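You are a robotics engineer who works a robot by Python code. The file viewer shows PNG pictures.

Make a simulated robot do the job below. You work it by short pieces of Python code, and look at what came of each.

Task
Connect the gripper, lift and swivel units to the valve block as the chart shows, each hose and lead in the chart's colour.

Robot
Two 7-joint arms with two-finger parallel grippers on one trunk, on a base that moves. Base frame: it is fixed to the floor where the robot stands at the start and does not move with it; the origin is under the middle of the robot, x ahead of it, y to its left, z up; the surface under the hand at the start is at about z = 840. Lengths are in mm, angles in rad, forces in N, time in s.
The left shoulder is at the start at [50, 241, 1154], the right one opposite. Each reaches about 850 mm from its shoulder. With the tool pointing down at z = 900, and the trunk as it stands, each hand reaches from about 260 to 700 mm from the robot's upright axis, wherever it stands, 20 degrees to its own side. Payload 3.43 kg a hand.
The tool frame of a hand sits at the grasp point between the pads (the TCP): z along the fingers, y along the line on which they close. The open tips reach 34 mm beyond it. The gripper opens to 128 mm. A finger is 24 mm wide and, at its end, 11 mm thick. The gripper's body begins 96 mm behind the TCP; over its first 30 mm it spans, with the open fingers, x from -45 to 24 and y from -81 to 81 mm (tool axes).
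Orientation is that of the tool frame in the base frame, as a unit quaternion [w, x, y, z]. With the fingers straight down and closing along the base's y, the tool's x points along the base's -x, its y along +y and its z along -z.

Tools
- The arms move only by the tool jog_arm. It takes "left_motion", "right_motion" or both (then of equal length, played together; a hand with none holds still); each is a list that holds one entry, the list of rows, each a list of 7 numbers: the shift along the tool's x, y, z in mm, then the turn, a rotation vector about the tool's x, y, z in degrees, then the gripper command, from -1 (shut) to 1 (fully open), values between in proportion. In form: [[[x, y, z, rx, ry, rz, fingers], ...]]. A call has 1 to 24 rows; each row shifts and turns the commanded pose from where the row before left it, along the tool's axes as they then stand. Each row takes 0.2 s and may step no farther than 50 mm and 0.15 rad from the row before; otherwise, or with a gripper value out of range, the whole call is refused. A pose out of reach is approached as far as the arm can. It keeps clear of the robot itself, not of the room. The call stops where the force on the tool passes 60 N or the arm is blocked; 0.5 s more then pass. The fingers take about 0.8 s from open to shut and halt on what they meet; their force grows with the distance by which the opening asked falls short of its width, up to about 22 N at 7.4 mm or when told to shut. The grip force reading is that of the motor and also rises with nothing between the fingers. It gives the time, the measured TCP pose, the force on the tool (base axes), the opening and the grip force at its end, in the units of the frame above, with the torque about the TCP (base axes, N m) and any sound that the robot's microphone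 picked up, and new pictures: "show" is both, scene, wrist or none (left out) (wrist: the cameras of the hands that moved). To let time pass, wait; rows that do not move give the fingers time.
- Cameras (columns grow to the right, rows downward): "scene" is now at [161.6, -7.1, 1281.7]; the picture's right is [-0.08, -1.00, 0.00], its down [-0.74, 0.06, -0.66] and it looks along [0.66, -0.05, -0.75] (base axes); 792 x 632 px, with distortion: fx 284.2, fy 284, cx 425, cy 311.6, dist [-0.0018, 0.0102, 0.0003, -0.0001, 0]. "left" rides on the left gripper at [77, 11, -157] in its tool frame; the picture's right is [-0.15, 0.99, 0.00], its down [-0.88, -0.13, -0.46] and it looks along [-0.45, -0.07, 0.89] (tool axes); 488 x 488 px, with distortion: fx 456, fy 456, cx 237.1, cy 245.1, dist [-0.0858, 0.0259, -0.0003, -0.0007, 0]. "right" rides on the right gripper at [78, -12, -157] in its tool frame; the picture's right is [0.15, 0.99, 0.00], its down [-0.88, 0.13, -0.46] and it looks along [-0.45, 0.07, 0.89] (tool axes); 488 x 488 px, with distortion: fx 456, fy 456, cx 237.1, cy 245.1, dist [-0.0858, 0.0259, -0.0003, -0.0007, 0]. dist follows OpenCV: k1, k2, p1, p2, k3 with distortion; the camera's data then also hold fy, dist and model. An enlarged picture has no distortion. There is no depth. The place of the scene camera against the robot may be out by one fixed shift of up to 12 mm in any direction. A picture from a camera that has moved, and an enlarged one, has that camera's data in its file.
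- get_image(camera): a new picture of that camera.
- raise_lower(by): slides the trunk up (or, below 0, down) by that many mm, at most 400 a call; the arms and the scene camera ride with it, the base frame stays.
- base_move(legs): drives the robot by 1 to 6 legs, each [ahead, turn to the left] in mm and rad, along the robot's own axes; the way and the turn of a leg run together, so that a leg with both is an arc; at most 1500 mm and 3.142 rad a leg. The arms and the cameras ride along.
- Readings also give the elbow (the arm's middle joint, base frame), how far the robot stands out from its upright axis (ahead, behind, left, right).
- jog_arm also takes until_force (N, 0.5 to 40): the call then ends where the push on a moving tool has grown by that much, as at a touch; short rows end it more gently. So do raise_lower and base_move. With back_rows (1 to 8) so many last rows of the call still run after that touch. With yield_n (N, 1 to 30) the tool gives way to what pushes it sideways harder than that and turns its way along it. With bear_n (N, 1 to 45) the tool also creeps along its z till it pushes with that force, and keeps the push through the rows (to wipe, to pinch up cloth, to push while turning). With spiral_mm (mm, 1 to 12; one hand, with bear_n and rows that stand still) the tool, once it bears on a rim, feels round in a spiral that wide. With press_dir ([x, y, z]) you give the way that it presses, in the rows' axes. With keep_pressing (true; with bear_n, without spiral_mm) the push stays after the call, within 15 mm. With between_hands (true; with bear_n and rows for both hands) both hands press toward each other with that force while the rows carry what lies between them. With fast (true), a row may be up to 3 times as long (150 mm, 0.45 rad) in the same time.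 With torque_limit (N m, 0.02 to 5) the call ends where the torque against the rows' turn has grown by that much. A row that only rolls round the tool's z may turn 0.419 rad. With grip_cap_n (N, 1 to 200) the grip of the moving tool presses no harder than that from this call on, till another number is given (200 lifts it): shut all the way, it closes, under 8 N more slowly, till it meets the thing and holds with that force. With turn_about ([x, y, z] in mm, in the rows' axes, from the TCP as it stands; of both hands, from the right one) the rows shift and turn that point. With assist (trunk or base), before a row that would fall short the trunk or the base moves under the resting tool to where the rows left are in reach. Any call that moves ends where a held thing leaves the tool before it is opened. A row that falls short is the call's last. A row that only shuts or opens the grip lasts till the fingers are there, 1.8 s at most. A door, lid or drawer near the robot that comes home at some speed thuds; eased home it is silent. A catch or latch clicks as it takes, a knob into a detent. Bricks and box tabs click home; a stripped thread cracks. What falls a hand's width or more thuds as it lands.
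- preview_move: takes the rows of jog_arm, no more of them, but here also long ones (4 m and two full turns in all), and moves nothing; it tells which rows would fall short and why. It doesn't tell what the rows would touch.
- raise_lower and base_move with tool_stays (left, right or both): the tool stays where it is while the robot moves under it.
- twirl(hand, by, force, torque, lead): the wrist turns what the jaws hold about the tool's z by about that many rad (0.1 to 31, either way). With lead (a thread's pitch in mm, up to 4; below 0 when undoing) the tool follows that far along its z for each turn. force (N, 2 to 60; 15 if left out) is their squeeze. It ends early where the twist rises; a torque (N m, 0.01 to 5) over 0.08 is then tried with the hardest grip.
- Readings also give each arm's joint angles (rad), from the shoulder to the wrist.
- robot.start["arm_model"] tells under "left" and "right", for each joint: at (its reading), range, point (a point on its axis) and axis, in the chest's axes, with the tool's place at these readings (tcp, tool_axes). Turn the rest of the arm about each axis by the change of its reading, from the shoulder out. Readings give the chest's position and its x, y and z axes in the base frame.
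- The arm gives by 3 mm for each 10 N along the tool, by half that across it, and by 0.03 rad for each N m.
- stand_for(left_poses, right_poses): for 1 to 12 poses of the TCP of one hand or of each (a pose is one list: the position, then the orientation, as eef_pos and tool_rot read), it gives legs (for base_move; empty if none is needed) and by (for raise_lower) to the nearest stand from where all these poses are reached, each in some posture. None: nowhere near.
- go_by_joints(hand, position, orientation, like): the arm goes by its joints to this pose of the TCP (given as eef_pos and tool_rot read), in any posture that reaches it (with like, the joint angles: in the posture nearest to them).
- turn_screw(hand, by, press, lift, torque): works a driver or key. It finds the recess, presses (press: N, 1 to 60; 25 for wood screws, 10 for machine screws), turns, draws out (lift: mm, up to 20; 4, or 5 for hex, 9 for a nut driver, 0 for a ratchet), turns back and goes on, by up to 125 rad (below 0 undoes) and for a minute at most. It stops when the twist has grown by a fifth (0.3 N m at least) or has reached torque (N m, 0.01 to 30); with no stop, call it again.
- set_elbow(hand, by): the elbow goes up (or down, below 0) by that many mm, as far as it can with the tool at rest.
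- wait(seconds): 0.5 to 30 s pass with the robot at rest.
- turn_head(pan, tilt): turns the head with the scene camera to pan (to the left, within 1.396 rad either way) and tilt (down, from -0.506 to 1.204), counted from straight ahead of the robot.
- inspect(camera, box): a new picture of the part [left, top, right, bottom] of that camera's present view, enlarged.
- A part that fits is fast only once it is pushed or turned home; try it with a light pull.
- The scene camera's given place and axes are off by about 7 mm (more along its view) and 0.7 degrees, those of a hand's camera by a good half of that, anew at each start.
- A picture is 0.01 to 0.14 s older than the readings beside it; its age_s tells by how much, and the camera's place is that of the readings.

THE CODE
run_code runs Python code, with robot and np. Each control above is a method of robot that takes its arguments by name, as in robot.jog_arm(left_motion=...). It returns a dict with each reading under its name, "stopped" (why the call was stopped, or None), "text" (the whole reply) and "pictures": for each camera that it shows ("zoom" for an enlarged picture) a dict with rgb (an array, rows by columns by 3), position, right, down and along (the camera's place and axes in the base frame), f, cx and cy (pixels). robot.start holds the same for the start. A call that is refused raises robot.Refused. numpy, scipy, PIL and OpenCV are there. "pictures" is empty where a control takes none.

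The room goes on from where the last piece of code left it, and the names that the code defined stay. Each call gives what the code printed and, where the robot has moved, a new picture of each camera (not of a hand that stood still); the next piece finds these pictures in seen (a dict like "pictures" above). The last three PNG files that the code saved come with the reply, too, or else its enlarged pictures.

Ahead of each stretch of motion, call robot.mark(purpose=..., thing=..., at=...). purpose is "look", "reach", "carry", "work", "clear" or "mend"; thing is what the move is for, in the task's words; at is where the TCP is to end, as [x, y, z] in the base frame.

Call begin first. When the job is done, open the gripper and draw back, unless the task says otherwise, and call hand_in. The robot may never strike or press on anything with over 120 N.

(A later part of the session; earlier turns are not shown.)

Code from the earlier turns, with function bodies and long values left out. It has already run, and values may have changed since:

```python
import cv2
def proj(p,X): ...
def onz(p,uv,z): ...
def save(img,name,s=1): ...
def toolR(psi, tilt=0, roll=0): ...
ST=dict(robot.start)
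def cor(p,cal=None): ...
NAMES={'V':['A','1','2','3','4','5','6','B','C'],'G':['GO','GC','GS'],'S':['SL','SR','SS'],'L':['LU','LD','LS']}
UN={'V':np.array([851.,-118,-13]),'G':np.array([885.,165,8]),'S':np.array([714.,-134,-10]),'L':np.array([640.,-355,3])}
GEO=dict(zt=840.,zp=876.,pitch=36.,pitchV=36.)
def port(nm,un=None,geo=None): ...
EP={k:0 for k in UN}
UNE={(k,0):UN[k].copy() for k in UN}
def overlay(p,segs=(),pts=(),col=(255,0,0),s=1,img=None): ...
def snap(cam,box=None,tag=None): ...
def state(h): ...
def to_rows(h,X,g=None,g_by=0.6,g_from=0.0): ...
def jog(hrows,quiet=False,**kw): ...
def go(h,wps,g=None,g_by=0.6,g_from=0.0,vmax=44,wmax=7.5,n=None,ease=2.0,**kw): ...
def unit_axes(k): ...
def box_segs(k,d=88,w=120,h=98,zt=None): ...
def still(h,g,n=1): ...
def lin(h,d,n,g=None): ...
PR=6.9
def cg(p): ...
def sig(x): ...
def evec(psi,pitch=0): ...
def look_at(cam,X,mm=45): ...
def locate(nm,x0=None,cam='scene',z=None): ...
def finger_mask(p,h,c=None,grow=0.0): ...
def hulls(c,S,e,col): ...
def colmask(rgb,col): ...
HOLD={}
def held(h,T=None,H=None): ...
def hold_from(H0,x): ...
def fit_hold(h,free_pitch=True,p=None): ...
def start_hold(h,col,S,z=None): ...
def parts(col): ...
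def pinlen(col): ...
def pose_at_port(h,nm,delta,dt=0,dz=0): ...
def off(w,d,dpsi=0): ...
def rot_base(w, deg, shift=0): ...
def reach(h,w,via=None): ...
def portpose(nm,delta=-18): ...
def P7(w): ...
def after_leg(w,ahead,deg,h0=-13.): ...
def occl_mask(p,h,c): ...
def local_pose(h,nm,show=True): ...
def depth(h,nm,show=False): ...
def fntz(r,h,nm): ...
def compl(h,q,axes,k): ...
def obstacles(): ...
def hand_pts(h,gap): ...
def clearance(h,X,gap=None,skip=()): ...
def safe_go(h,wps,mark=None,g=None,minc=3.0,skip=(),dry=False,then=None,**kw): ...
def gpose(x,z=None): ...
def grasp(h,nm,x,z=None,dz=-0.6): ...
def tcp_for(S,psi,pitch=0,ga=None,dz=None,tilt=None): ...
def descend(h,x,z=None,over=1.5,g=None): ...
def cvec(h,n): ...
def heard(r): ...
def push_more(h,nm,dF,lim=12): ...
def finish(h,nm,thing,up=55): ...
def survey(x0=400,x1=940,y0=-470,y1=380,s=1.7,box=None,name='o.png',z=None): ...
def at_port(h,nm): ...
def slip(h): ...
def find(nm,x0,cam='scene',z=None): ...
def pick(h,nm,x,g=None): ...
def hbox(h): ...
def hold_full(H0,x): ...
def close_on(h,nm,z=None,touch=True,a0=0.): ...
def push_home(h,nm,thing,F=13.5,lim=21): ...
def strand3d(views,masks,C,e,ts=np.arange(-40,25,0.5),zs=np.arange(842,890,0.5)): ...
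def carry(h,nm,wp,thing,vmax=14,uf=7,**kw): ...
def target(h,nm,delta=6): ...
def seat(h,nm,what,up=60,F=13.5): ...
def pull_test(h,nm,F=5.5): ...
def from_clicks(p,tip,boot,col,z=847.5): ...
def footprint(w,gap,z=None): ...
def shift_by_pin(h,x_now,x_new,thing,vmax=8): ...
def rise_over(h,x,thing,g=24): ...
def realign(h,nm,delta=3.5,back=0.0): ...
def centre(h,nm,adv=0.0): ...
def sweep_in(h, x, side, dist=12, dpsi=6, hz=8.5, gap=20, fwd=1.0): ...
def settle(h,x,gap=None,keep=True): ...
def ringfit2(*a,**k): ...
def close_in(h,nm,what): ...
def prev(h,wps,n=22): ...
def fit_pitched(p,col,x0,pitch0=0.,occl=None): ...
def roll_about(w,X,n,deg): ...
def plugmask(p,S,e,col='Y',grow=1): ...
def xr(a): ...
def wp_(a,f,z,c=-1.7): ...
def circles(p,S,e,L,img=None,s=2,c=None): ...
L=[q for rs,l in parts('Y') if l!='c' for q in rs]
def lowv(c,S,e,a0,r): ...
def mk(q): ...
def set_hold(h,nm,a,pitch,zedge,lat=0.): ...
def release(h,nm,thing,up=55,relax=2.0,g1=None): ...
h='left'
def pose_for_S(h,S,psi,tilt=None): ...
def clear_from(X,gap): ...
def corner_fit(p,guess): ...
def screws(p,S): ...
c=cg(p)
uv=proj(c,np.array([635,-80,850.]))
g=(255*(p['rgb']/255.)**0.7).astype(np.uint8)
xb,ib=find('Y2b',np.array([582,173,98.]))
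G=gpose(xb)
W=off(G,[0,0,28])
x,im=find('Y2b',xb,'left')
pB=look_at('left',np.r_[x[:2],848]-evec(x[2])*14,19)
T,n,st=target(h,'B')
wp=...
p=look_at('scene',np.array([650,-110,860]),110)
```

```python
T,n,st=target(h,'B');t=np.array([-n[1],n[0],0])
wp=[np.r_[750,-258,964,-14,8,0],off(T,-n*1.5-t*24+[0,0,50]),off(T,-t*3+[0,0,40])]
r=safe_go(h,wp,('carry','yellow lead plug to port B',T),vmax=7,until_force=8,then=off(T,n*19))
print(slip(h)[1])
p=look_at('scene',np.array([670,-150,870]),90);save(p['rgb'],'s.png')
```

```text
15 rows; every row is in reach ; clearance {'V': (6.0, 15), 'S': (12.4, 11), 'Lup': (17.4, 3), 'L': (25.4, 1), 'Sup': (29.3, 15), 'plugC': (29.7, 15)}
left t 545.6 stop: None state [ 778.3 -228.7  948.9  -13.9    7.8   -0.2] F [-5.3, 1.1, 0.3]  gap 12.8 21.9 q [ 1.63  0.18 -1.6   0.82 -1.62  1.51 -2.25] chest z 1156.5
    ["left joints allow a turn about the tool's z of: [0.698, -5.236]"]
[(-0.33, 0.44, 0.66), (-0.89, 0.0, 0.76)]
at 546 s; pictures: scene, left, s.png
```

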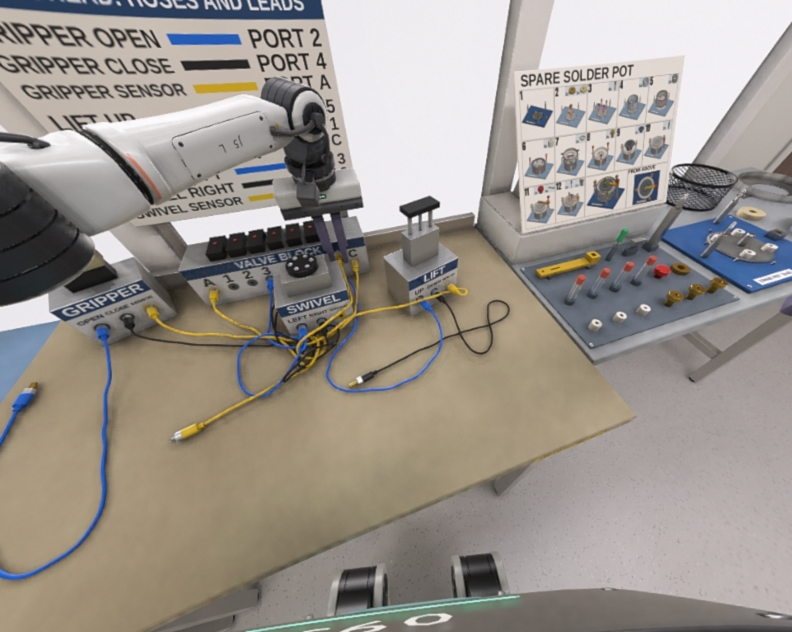

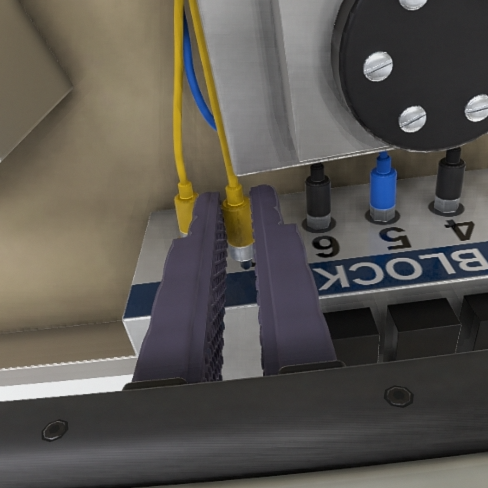

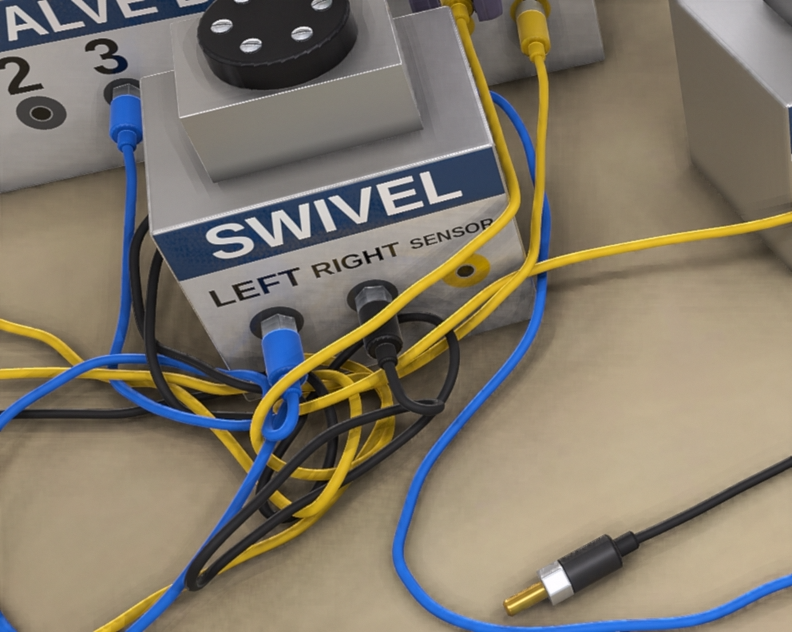

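```python
T,n,st=target(h,'B')
r=carry(h,'B',[off(T,[0,0,15]),off(T,n*0.5)],'yellow lead plug to port B',vmax=7,uf=6)
```

```text
7 rows; every row is in reach ; clearance {'V': (5.5, 7), 'plugC': (10.2, 5), 'S': (11.1, 7), 'plug6': (11.2, 7), 'Sdisc': (17.1, 7), 'Sup': (24.3, 7)}
left t 547.8 stop: stopped in row 7 (left hand): the force on the tool changed by as much as was asked; the commanded pose now lies on the row's line, as far along as the tool got state [ 780.2 -227.   921.8  -13.9    7.4   -0.7] F [-5.3, -0.1, 1.8]  gap 12.8 21.5 q [ 1.58  0.19 -1.61  0.82 -1.63  1.47 -2.25] chest z 1156.5
    ["left joints allow a turn about the tool's z of: [0.698, -5.236]", "stopped in row 7 (left hand): the force on the tool changed by as much as was asked; the commanded pose now lies on the row's line, as far along as the tool got"]
[(1.33, -2.67, 0.44), (-0.44, 0.0, 0.75)]
at 548 s; pictures: scene, left, a.png
```

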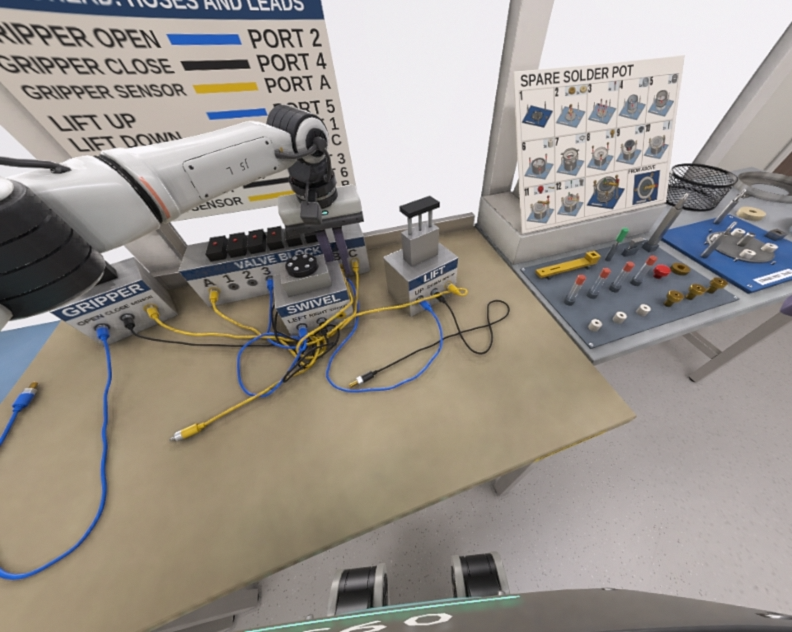

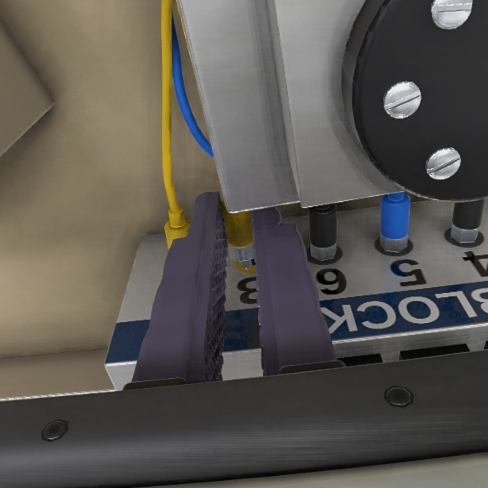

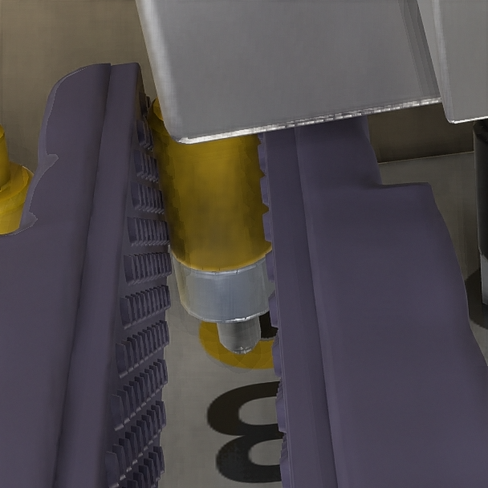

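```python
T,n,st=target(h,'B');T[2]-=0.4*max(0,ST[h+'_force'][2])
X=np.array([off(T,-t*5.5+[0,0,10.5]),off(T,-t*5.5+[0,0,7]),off(T,-t*5.5+[0,0,3.5]),off(T,-t*5+[0,0,0.5]),off(T,-t*3+[0,0,-0.5]),off(T,-t*1+[0,0,-0.3]),off(T,[0,0,-0.3])])
print(clear_from(X,13))
r=jog({h:to_rows(h,X)+still(h,0,2)},show='none',until_force=8)
at_port(h,'B')
p=look_at('scene',np.array([670,-150,870]),90);save(p['rgb'],'s.png')
```

```text
{'S': (10.4, 4), 'Sup': (23.7, 4), 'Sdisc': (16.3, 4), 'V': (21.4, 0), 'plug6': (11.2, 6), 'plugC': (5.3, 0)}
left t 550.2 stop: None state [ 778.4 -225.5  909.2  -14.     7.7   -0.4] F [-6.0, -2.2, 4.8] [-7.03, -2.54, 4.09] gap 12.8 22.5 q [ 1.57  0.2  -1.62  0.84 -1.64  1.44 -2.24] chest z 1154.3
    ["left joints allow a turn about the tool's z of: [0.698, -5.236]"]
rings [('B', [0.22, -0.12], 52)] corr ntz [ 0.04 -0.17  0.04] cost 0.0 
 tip-port (n,t,z) [-8.72 -2.15  1.5 ] axis t,z deg [-0.2 -0.4]
 slip [(-0.67, -2.67, 0.26), (-1.11, 0.11, 0.76)] err [-7.72 -2.15  0.7 ]
at 550 s; pictures: scene, left, a.png, s.png
```

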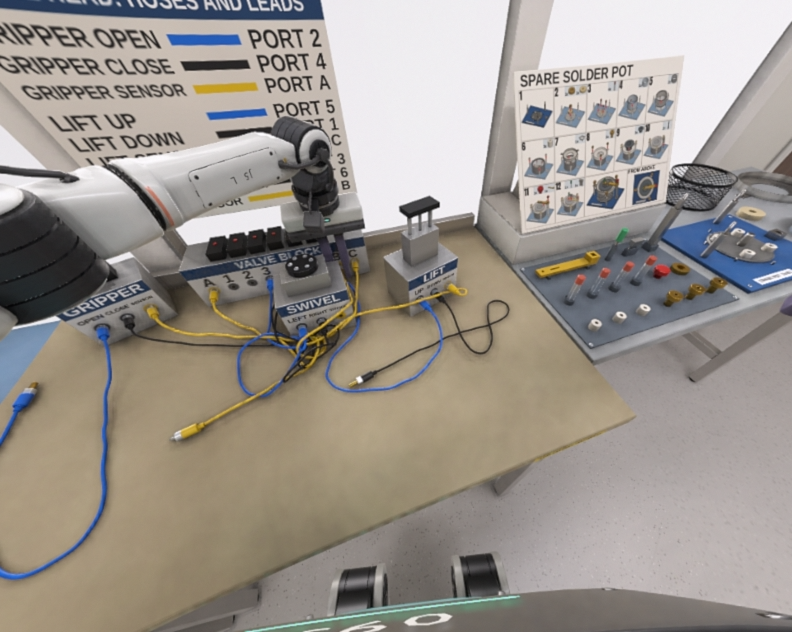

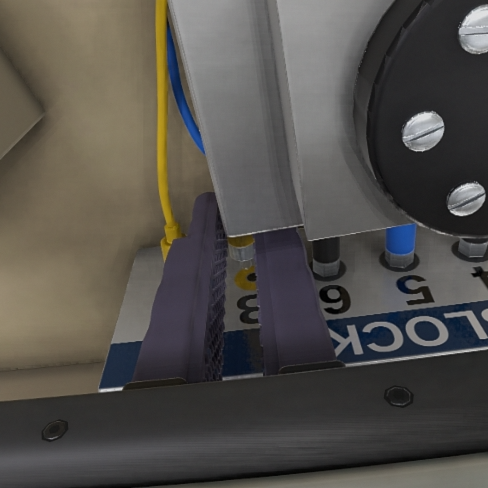

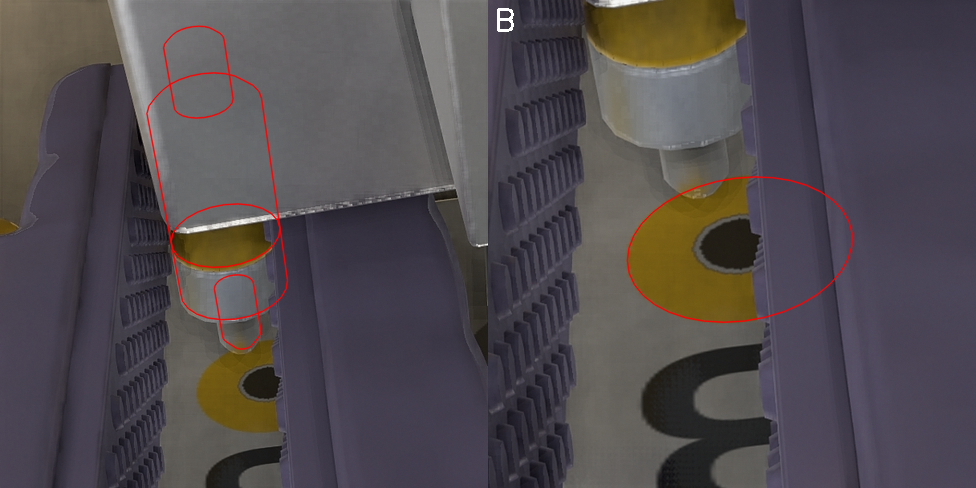

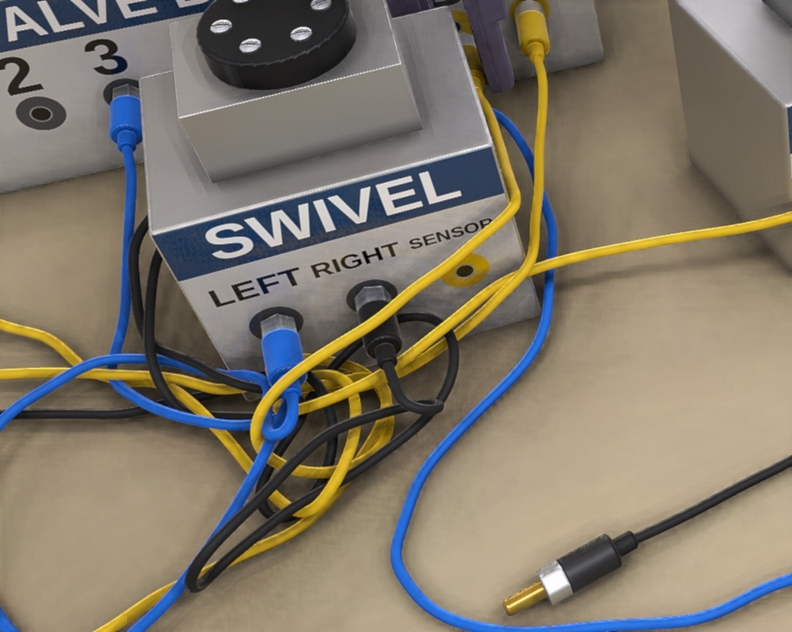

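```python
robot.mark(purpose='work',thing='yellow lead plug into port B',at=[float(v) for v in state(h)[:3]+n*17])
err=HOLD[h]['err']
r=jog({h:lin(h,-err[1]*t-[0,0,err[2]]+n*6.0,3)+still(h,0,3)},show='none');at_port(h,'B');print(fntz(r,h,'B'),r['left_moment'])
p=look_at('scene',np.array([670,-150,870]),90);save(p['rgb'],'s.png')
```

```text
left t 551.5 stop: None state [ 783.1 -226.   909.2  -13.9    7.7   -0.2] F [-12.0, -0.2, 4.4] [-11.94, -0.41, 4.57] gap 12.8 21.8 q [ 1.57  0.18 -1.62  0.8  -1.64  1.44 -2.26] chest z 1153.6
    ["left joints allow a turn about the tool's z of: [0.698, -5.236]"]
rings [('B', [0.05, 1.77], 52)] corr ntz [-0.67  0.02 -0.52] cost 0.4 
 tip-port (n,t,z) [-4.95 -1.07  0.69] axis t,z deg [-0.05 -0.51]
 slip [(-1.0, -2.67, 0.53), (-1.33, 0.11, 0.72)] err [-3.95 -1.07 -0.11]
[-11.5  -3.3   4.6] [0.01, 0.42, 0.07]
at 552 s; pictures: scene, left, a.png, s.png
```

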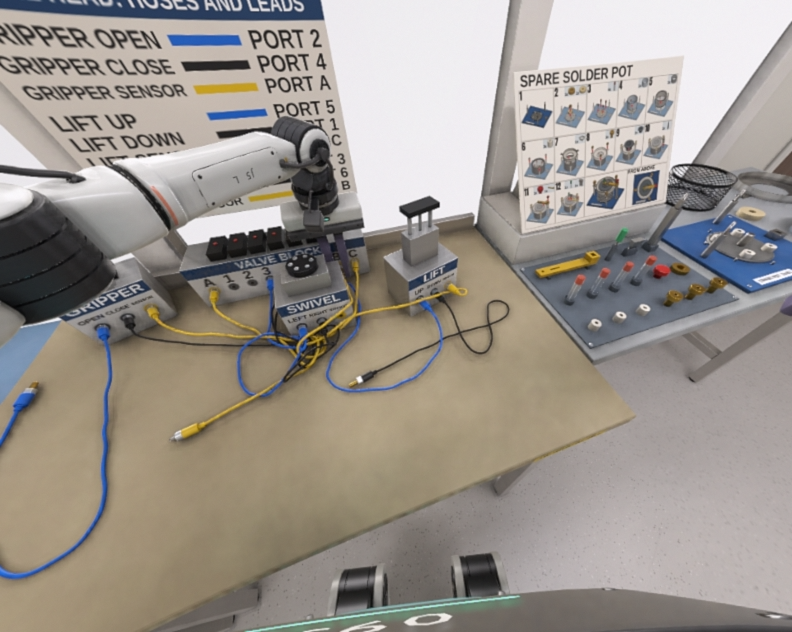

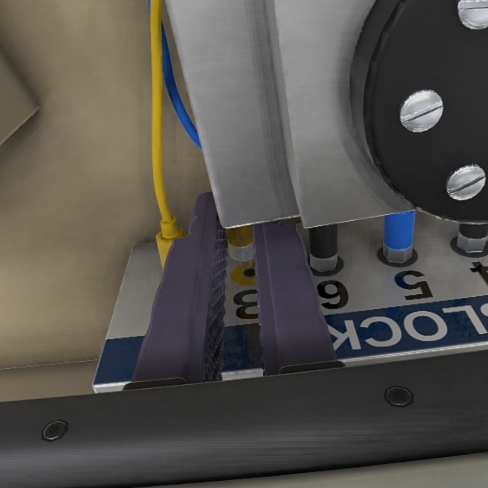

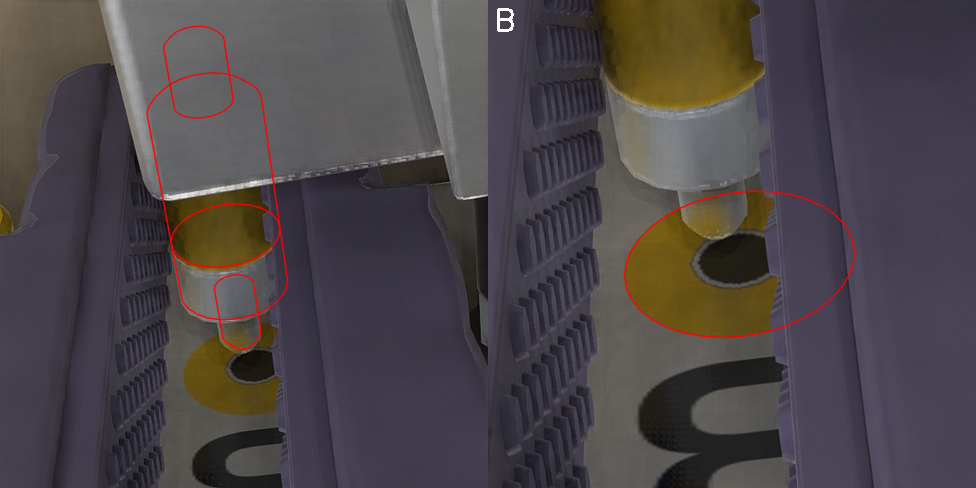

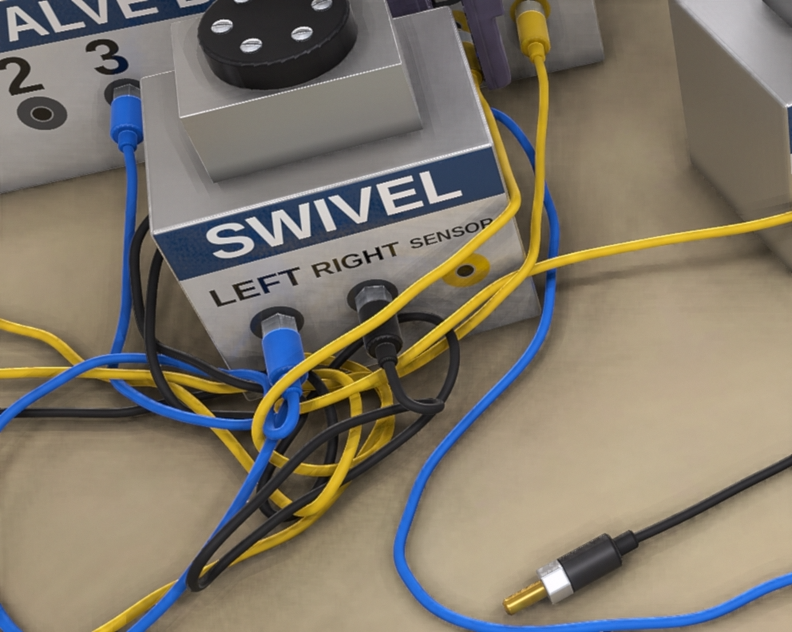

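```python
nS,tS=unit_axes('S');cF=np.r_[UN['S'][:2],905]-tS*62-nS*2;print(cF.round(1))
H=HOLD[h];st=state(h)
def pose_for_boot(B,psi,tilt,roll=0):
    R=toolR(psi,tilt,roll);return np.r_[np.array(B)-R@(H['S']-H['e']*35.6),psi,tilt,roll]
Bnow=held(h)[0]-held(h)[1]*35.6;print('now',np.linalg.norm(Bnow-cF).round(1))
for brg,dist,psi,tilt,roll in[(309,146,-45,16,0),(309,146,-45,22,0),(312,146,-35,16,-8)]:
    Q=pose_for_boot(cF+evec(brg)*dist+[0,0,22],psi,tilt,roll)
    wp=[off(st,-n*6-t*4+[0,0,6]),off(st,-n*8-t*6+[0,0,42]),np.r_[752,-268,958,-25,12,roll/2],Q]
    try: X=safe_go(h,wp,dry=True,vmax=10);print(Q.round(0))
    except Exception as e: print(Q.round(0),e)
```

```text
[ 664.  -204.2  905. ]
now 111.1
15 rows; every row is in reach ; clearance {'Lup': (-7.4, 15), 'V': (5.0, 1), 'plugC': (6.3, 2), 'S': (8.5, 6), 'plug6': (12.8, 1), 'Sdisc': (19.7, 1), 'Sup': (22.4, 2), 'L': (25.3, 12)}
[ 762. -324.  957.  -45.   16.    0.] path not clear
15 rows; every row is in reach ; clearance {'Lup': (-0.6, 15), 'V': (5.0, 1), 'plugC': (6.3, 2), 'S': (8.7, 7), 'plug6': (12.8, 1), 'Sdisc': (19.7, 1), 'Sup': (22.4, 2), 'L': (24.6, 13)}
[ 759. -322.  958.  -45.   22.    0.] path not clear
14 rows; every row is in reach ; clearance {'V': (5.0, 1), 'plugC': (6.4, 2), 'S': (8.6, 6), 'Lup': (9.0, 13), 'plug6': (12.9, 1), 'Sdisc': (19.7, 1), 'Sup': (22.4, 2), 'L': (29.2, 10)}
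[ 771. -314.  957.  -35.   16.   -8.]
at 552 s; pictures: scene
```

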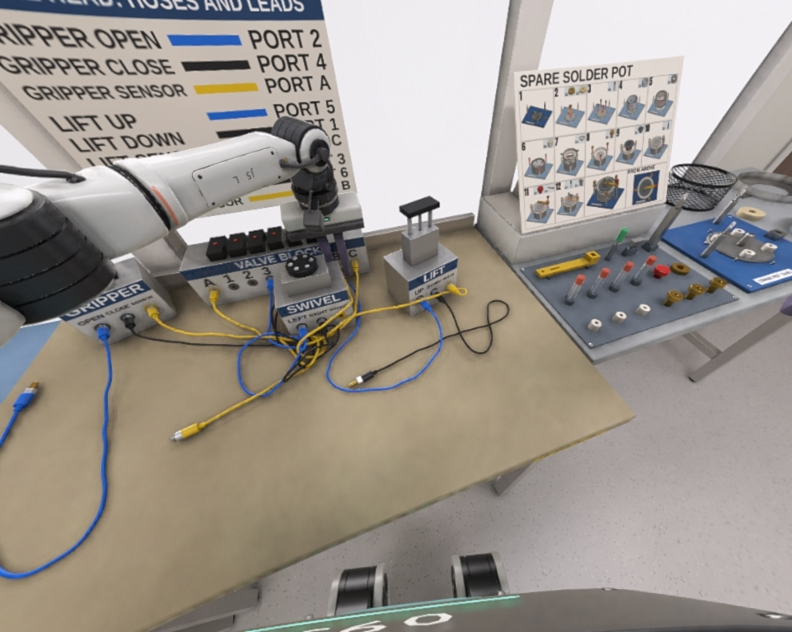

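```python
for brg,dist,dz,psi,tilt,roll in[(312,144,35,-35,14,-10),(314,144,30,-32,12,-12),(312,142,40,-30,12,-12),(315,145,25,-30,10,-14)]:
    Q=pose_for_boot(cF+evec(brg)*dist+[0,0,dz],psi,tilt,roll)
    wp=[off(st,-n*6-t*4+[0,0,6]),off(st,-n*7-t*6+[0,0,45]),np.r_[756,-266,Q[2],-22,10,roll/2],Q]
    try: X=safe_go(h,wp,dry=True,vmax=10);print(Q.round(0))
    except Exception as e: print(Q.round(0),e)
```

```text
15 rows; every row is in reach ; clearance {'V': (4.9, 1), 'plugC': (6.3, 2), 'S': (9.4, 3), 'plug6': (12.8, 1), 'Sdisc': (19.7, 1), 'Lup': (20.8, 14), 'Sup': (22.7, 2)}
[ 771. -313.  969.  -35.   14.  -10.]
14 rows; every row is in reach ; clearance {'V': (5.0, 1), 'plugC': (6.4, 2), 'S': (9.5, 3), 'plug6': (12.8, 1), 'Sdisc': (19.7, 1), 'Sup': (22.7, 2), 'Lup': (25.0, 12)}
[ 776. -308.  964.  -32.   12.  -12.]
15 rows; every row is in reach ; clearance {'V': (4.9, 1), 'plugC': (6.3, 2), 'S': (9.4, 3), 'plug6': (12.8, 1), 'Sdisc': (19.7, 1), 'Sup': (22.7, 2), 'Lup': (28.2, 13)}
[ 771. -310.  974.  -30.   12.  -12.]
14 rows; every row is in reach ; clearance {'V': (4.4, 14), 'plugC': (6.3, 2), 'S': (9.4, 3), 'plug6': (12.8, 1), 'Sdisc': (19.7, 1), 'Sup': (22.7, 2), 'Lup': (28.4, 11)}
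[ 780. -307.  958.  -30.   10.  -14.]
at 552 s; pictures: scene
```

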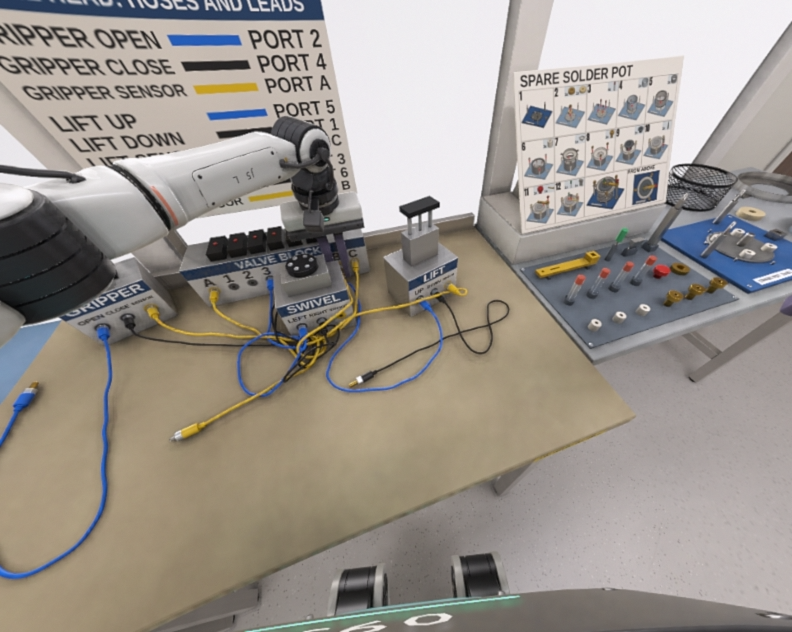

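```python
Q=pose_for_boot(cF+evec(312)*143+[0,0,33],-35,14,-10)
r=safe_go(h,[off(st,-n*10-t*4+[0,0,5]),off(st,-n*10-t*6+[0,0,42]),np.r_[752,-255,962,-19,10,-4]],('mend','yellow lead, drawn past the swivel corner for slack',Q),vmax=14)
r=safe_go(h,[np.r_[758,-285,966,-27,12,-8],Q],vmax=7,until_force=10)
Bnow=held(h)[0]-held(h)[1]*35.6;print('now',np.linalg.norm(Bnow-cF).round(1),slip(h)[1])
p=look_at('scene',np.array([670,-170,870]),100);save(p['rgb'],'s.png')
```

```text
7 rows; every row is in reach ; clearance {'S': (3.9, 5), 'V': (5.6, 1), 'plugC': (6.6, 2), 'plug6': (12.9, 1), 'Sdisc': (19.2, 1), 'Sup': (19.3, 2)}
left t 553.3 stop: None state [ 756.2 -252.1  958.4  -18.7   10.4   -3.5] F [0.0, 0.2, 0.7]  gap 12.8 22.4 q [ 1.64  0.22 -1.58  0.97 -1.63  1.46 -2.21] chest z 1154.5
    ["left joints allow a turn about the tool's z of: [0.698, -5.236]"]
10 rows; every row is in reach ; clearance {'V': (13.0, 8), 'S': (14.2, 1), 'Lup': (18.3, 8), 'L': (29.5, 5)}
left t 555.6 stop: stopped in row 6 (left hand): the force on the tool changed by as much as was asked; the commanded pose now lies on the row's line, as far along as the tool got state [ 756.9 -279.7  960.4  -27.3   11.7   -6.7] F [-3.7, 3.0, -1.5]  gap 12.8 22.0 q [ 1.62  0.17 -1.54  0.88 -1.61  1.4  -2.4 ] chest z 1154.5
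    ["left joints allow a turn about the tool's z of: [0.524, -5.411]", "stopped in row 6 (left hand): the force on the tool changed by as much as was asked; the commanded pose now lies on the row's line, as far along as the tool got"]
now 113.1 [(-0.44, -0.11, 0.77), (1.33, -0.11, 0.55)]
at 556 s; pictures: scene, left, s.png
```

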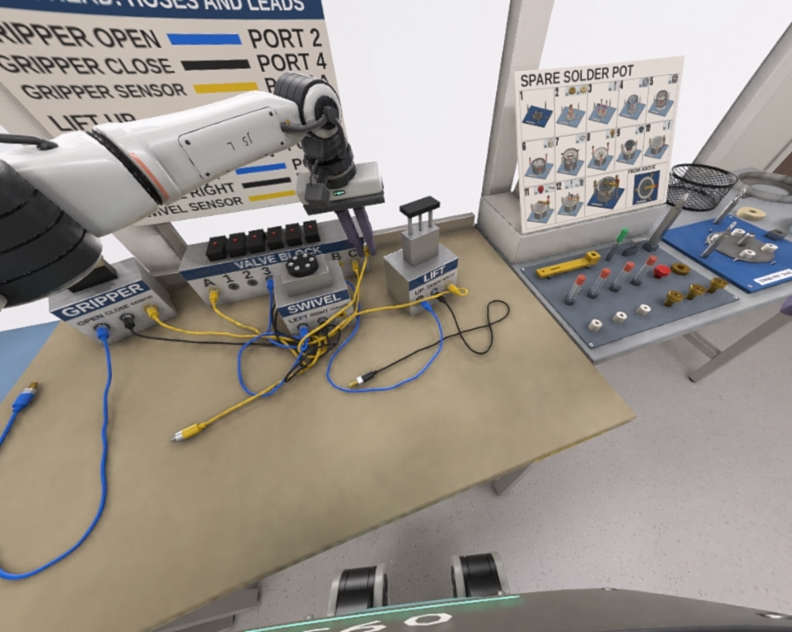

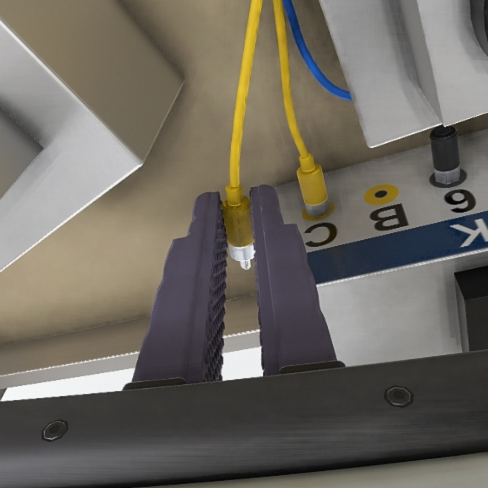

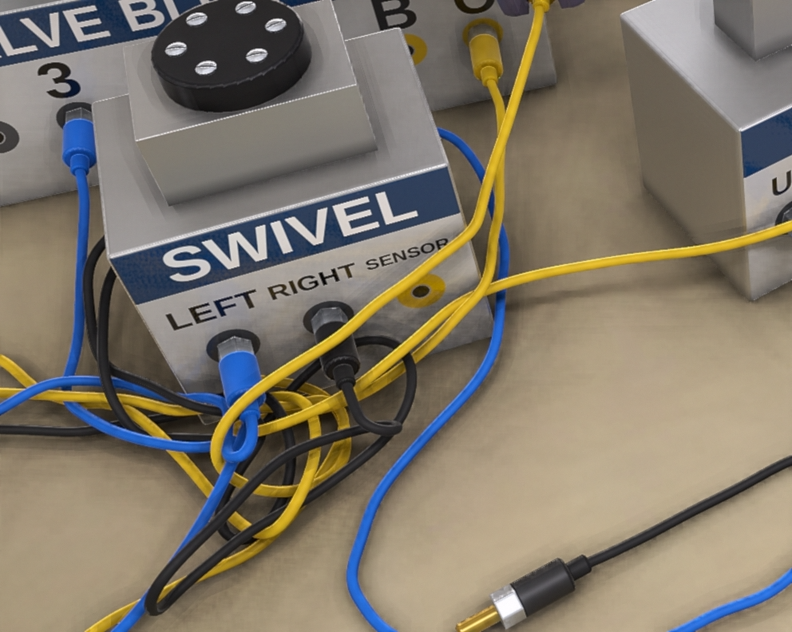

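```python
SLtop=np.array([655,-100,888.])
Q=pose_for_boot([592,-339,930],-55,10,0);print(Q.round(0),np.linalg.norm(np.array([592,-339,930])-SLtop))
wp=[np.r_[735,-258,966,-20,9,-3],np.r_[660,-246,968,-20,8,0],np.r_[595,-255,964,-40,9,0],np.r_[596,-300,962,-52,10,0]]
r=safe_go(h,wp,('mend','yellow lead, taken off the swivel corner to draw slack',Q),vmax=20,then=Q)
r=safe_go(h,[Q],vmax=6,until_force=9)
Bnow=held(h)[0]-held(h)[1]*35.6;print('now',np.linalg.norm(Bnow-SLtop).round(1),slip(h)[1])
p=look_at('scene',np.array([660,-150,870]),100);save(p['rgb'],'s.png')
```

```text
[ 598. -349.  959.  -55.   10.    0.] 250.70700030114835
12 rows; every row is in reach ; clearance {'L': (3.9, 11), 'V': (19.1, 1), 'Lup': (21.3, 1), 'S': (23.9, 4)}
left t 558.5 stop: None state [ 596.4 -295.2  965.   -51.6    9.5   -0. ] F [-7.5, 15.0, 0.4]  gap 12.8 21.8 q [ 1.66  0.15 -1.56  1.37 -1.61  1.5  -2.32] chest z 1154.4
    ["left joints allow a turn about the tool's z of: [0.524, -5.236]"]
10 rows; every row is in reach ; clearance {'L': (3.8, 2), 'Lup': (7.6, 10)}
left t 561.7 stop: stopped in row 10 (left hand): the force on the tool changed by as much as was asked; the commanded pose now lies on the row's line, as far along as the tool got state [ 594.6 -345.6  956.   -55.2    9.    -0.2] F [-3.3, 3.9, -2.1]  gap 12.8 22.2 q [ 1.64 -0.03 -1.56  1.1  -1.61  1.48 -2.47] chest z 1154.9
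    ["left joints allow a turn about the tool's z of: [0.524, -5.411]", "stopped in row 10 (left hand): the force on the tool changed by as much as was asked; the commanded pose now lies on the row's line, as far along as the tool got"]
now 248.2 [(0.0, 0.0, 0.68), (-1.33, -2.56, 0.29)]
at 562 s; pictures: scene, left, s.png
```

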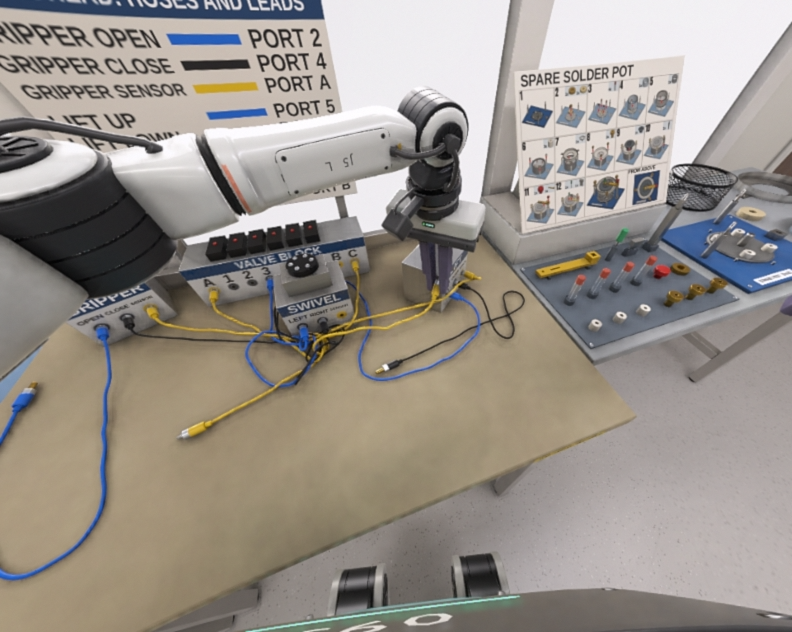

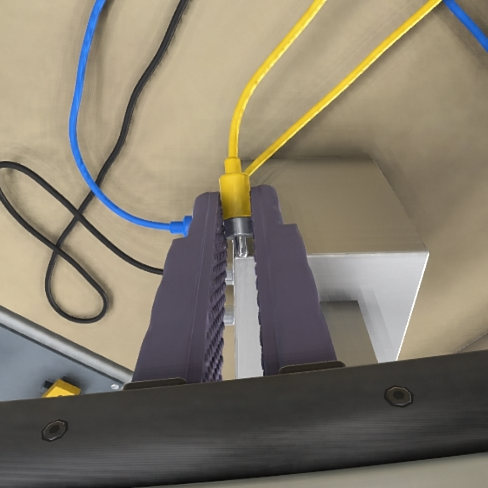

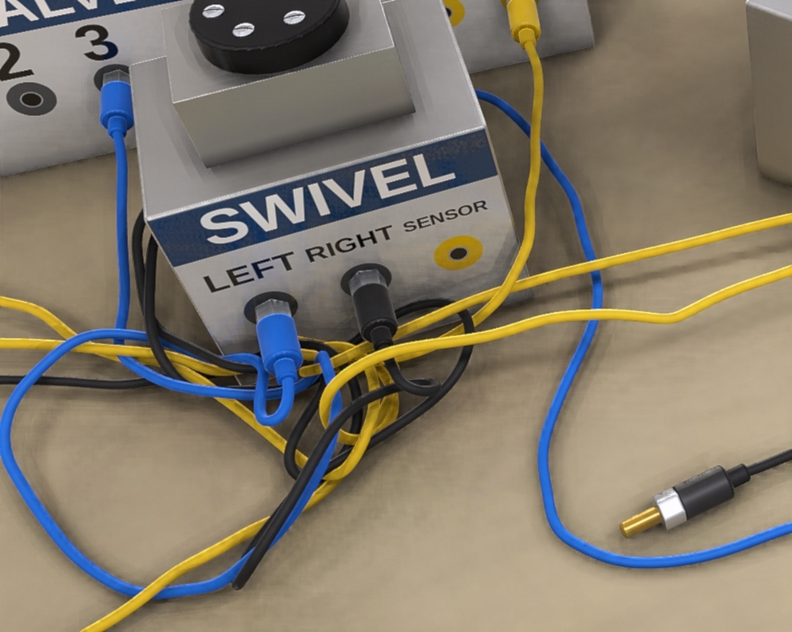

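```python
p=look_at('scene',np.array([630,-390,900]),110);save(p['rgb'],'s.png');pl=p
ph=snap(h);save(overlay(cor(ph),box_segs('L',d=90,h=100),s=2),'a.png')
pH=snap(h,[190,140,290,275]);save(circles(pH,*held(h,pH['T']),L,c=cor(pH)),'z.png')
print(ST['left_force'],ST['left_moment'])
```

```text
[-3.3, 3.9, -2.1] [0.1, 0.06, -0.06]
at 562 s; pictures: s.png, a.png, z.png
```

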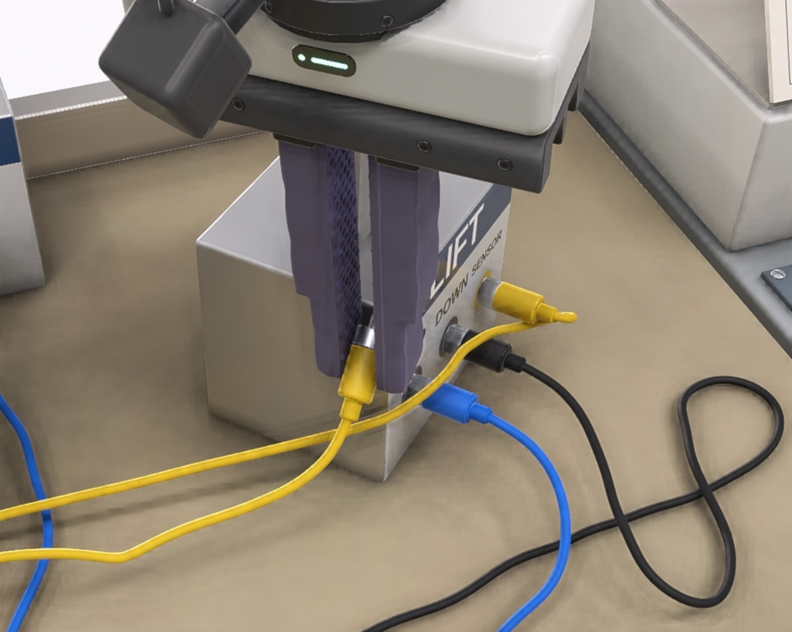

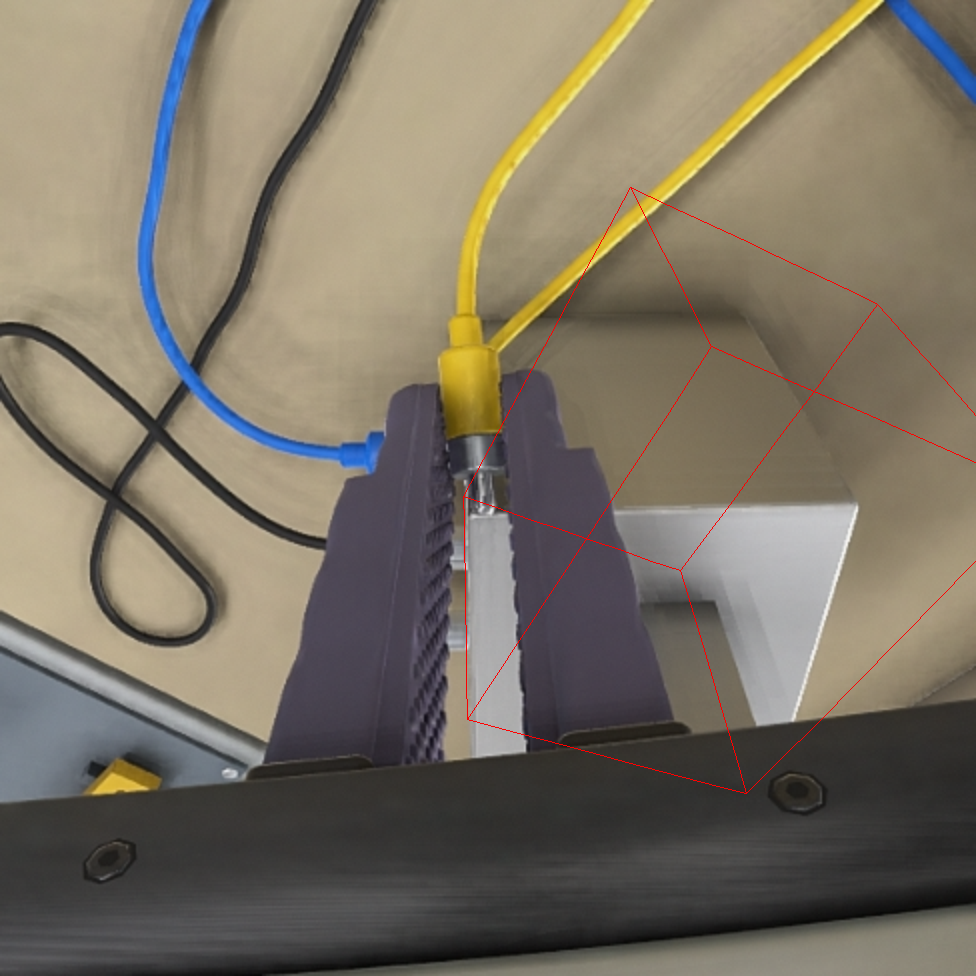

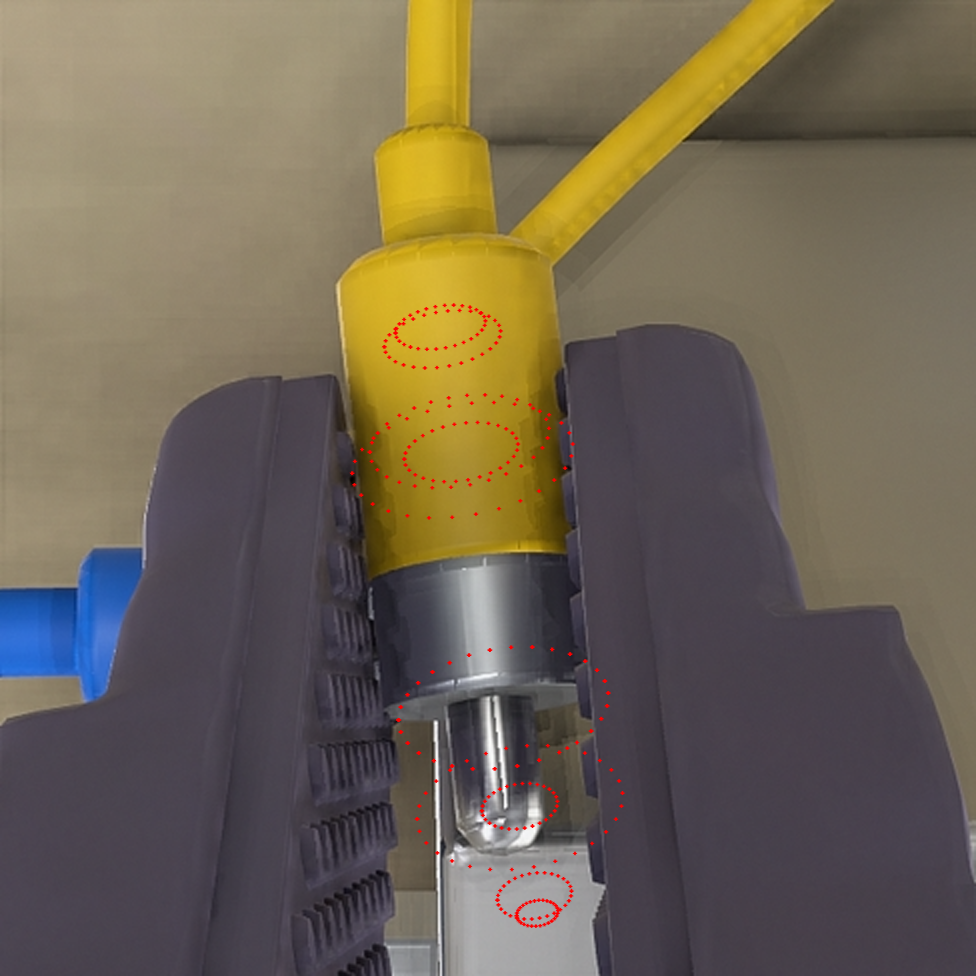

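```python
c=cor(ph);zt=GEO['zt']
a1=onz(c,(469/2,516/2),zt+100);a2=onz(c,(857/2,505/2),zt+100);a3=onz(c,(742/2,314/2),zt);print(a1.round(1),a2.round(1),a3.round(1),np.linalg.norm(a1-a2))
c2=cg(pl);b1=onz(c2,(384,481),zt);b2=onz(c2,(208,414),zt);b3=onz(c2,(197,242),zt+100);print(b1.round(1),b2.round(1),b3.round(1))
d=a2-a1;ang=np.degrees(np.arctan2(d[1],d[0]));d=b2-b1;print(ang,np.degrees(np.arctan2(d[1],d[0])))
nL=evec(ang);tL=evec(ang+90);F=a1-tL*60;C=F+nL*45
L0=UNE[('L',0)];C0=np.r_[L0[:2],0]+evec(L0[2])*45;print('face',F.round(1),'centre',C.round(1),'was',C0.round(1),np.linalg.norm((C-C0)[:2]))
EP['L']=1;UNE[('L',1)]=np.r_[F[:2],ang];UN['L']=UNE[('L',1)]
save(overlay(cor(ph),box_segs('L',d=90,h=100),s=2),'a.png');save(overlay(c2,box_segs('L',d=90,h=100),[port(k)[0] for k in NAMES['L']]),'s.png')
```

```text
[ 601.3 -361.8  940.6] [ 678.5 -321.   940.6] [ 678.5 -321.4  840.6] 87.3208794060586
[ 599.9 -363.8  840.6] [ 677.4 -320.3  840.6] [ 675.1 -320.6  940.6]
27.852379282739665 29.30853568748721
face [ 629.3 -414.9  940.6] centre [ 669.1 -393.9  940.6] was [ 673.3 -361.     0. ] 33.07395586086751
at 562 s; pictures: a.png, s.png
```

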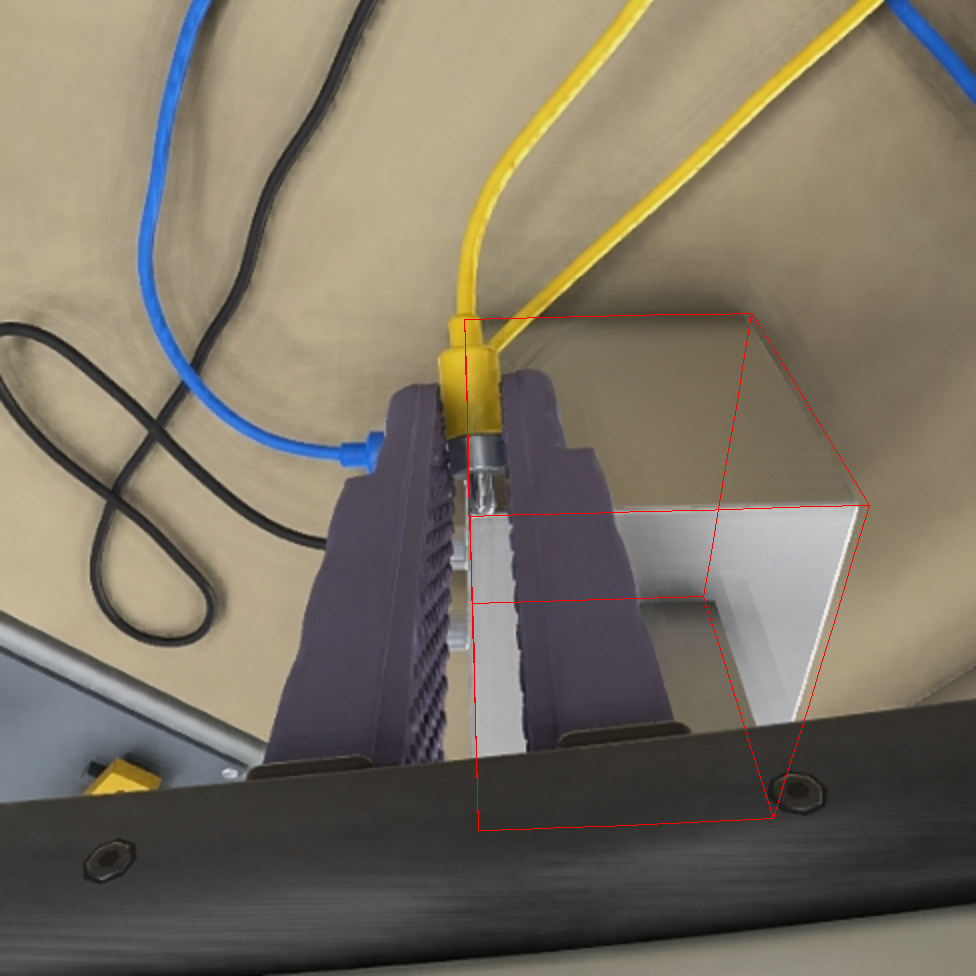

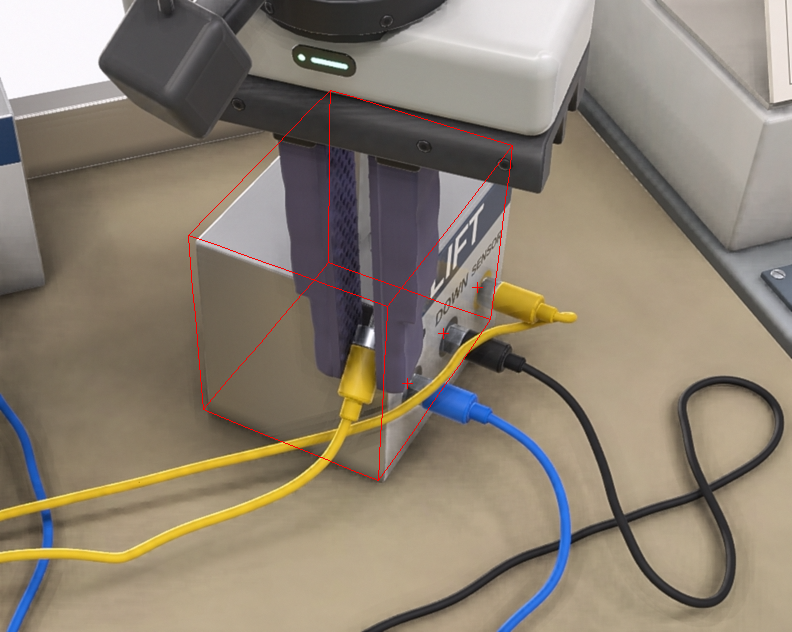

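```python
st=state(h);e=evec(st[3])
robot.mark(purpose='mend',thing='yellow lead plug, off the lift corner, to regrip it',at=[float(v) for v in st[:3]-e*45])
r=go(h,[off(st,-e*15),off(st,-e*48+[0,0,-6])],vmax=12,show='none')
survey(y0=-520,y1=200,x1=860,s=2)
```

```text
left t 563.5 stop: None state [ 568.4 -308.   950.2  -54.8    9.3   -0.2] F [0.9, 0.4, 0.3]  gap 12.8 21.7 q [ 1.64  0.1  -1.57  1.4  -1.62  1.48 -2.31] chest z 1154.9
    ["left joints allow a turn about the tool's z of: [0.698, -5.236]"]
at 564 s; pictures: scene, left, o.png
```

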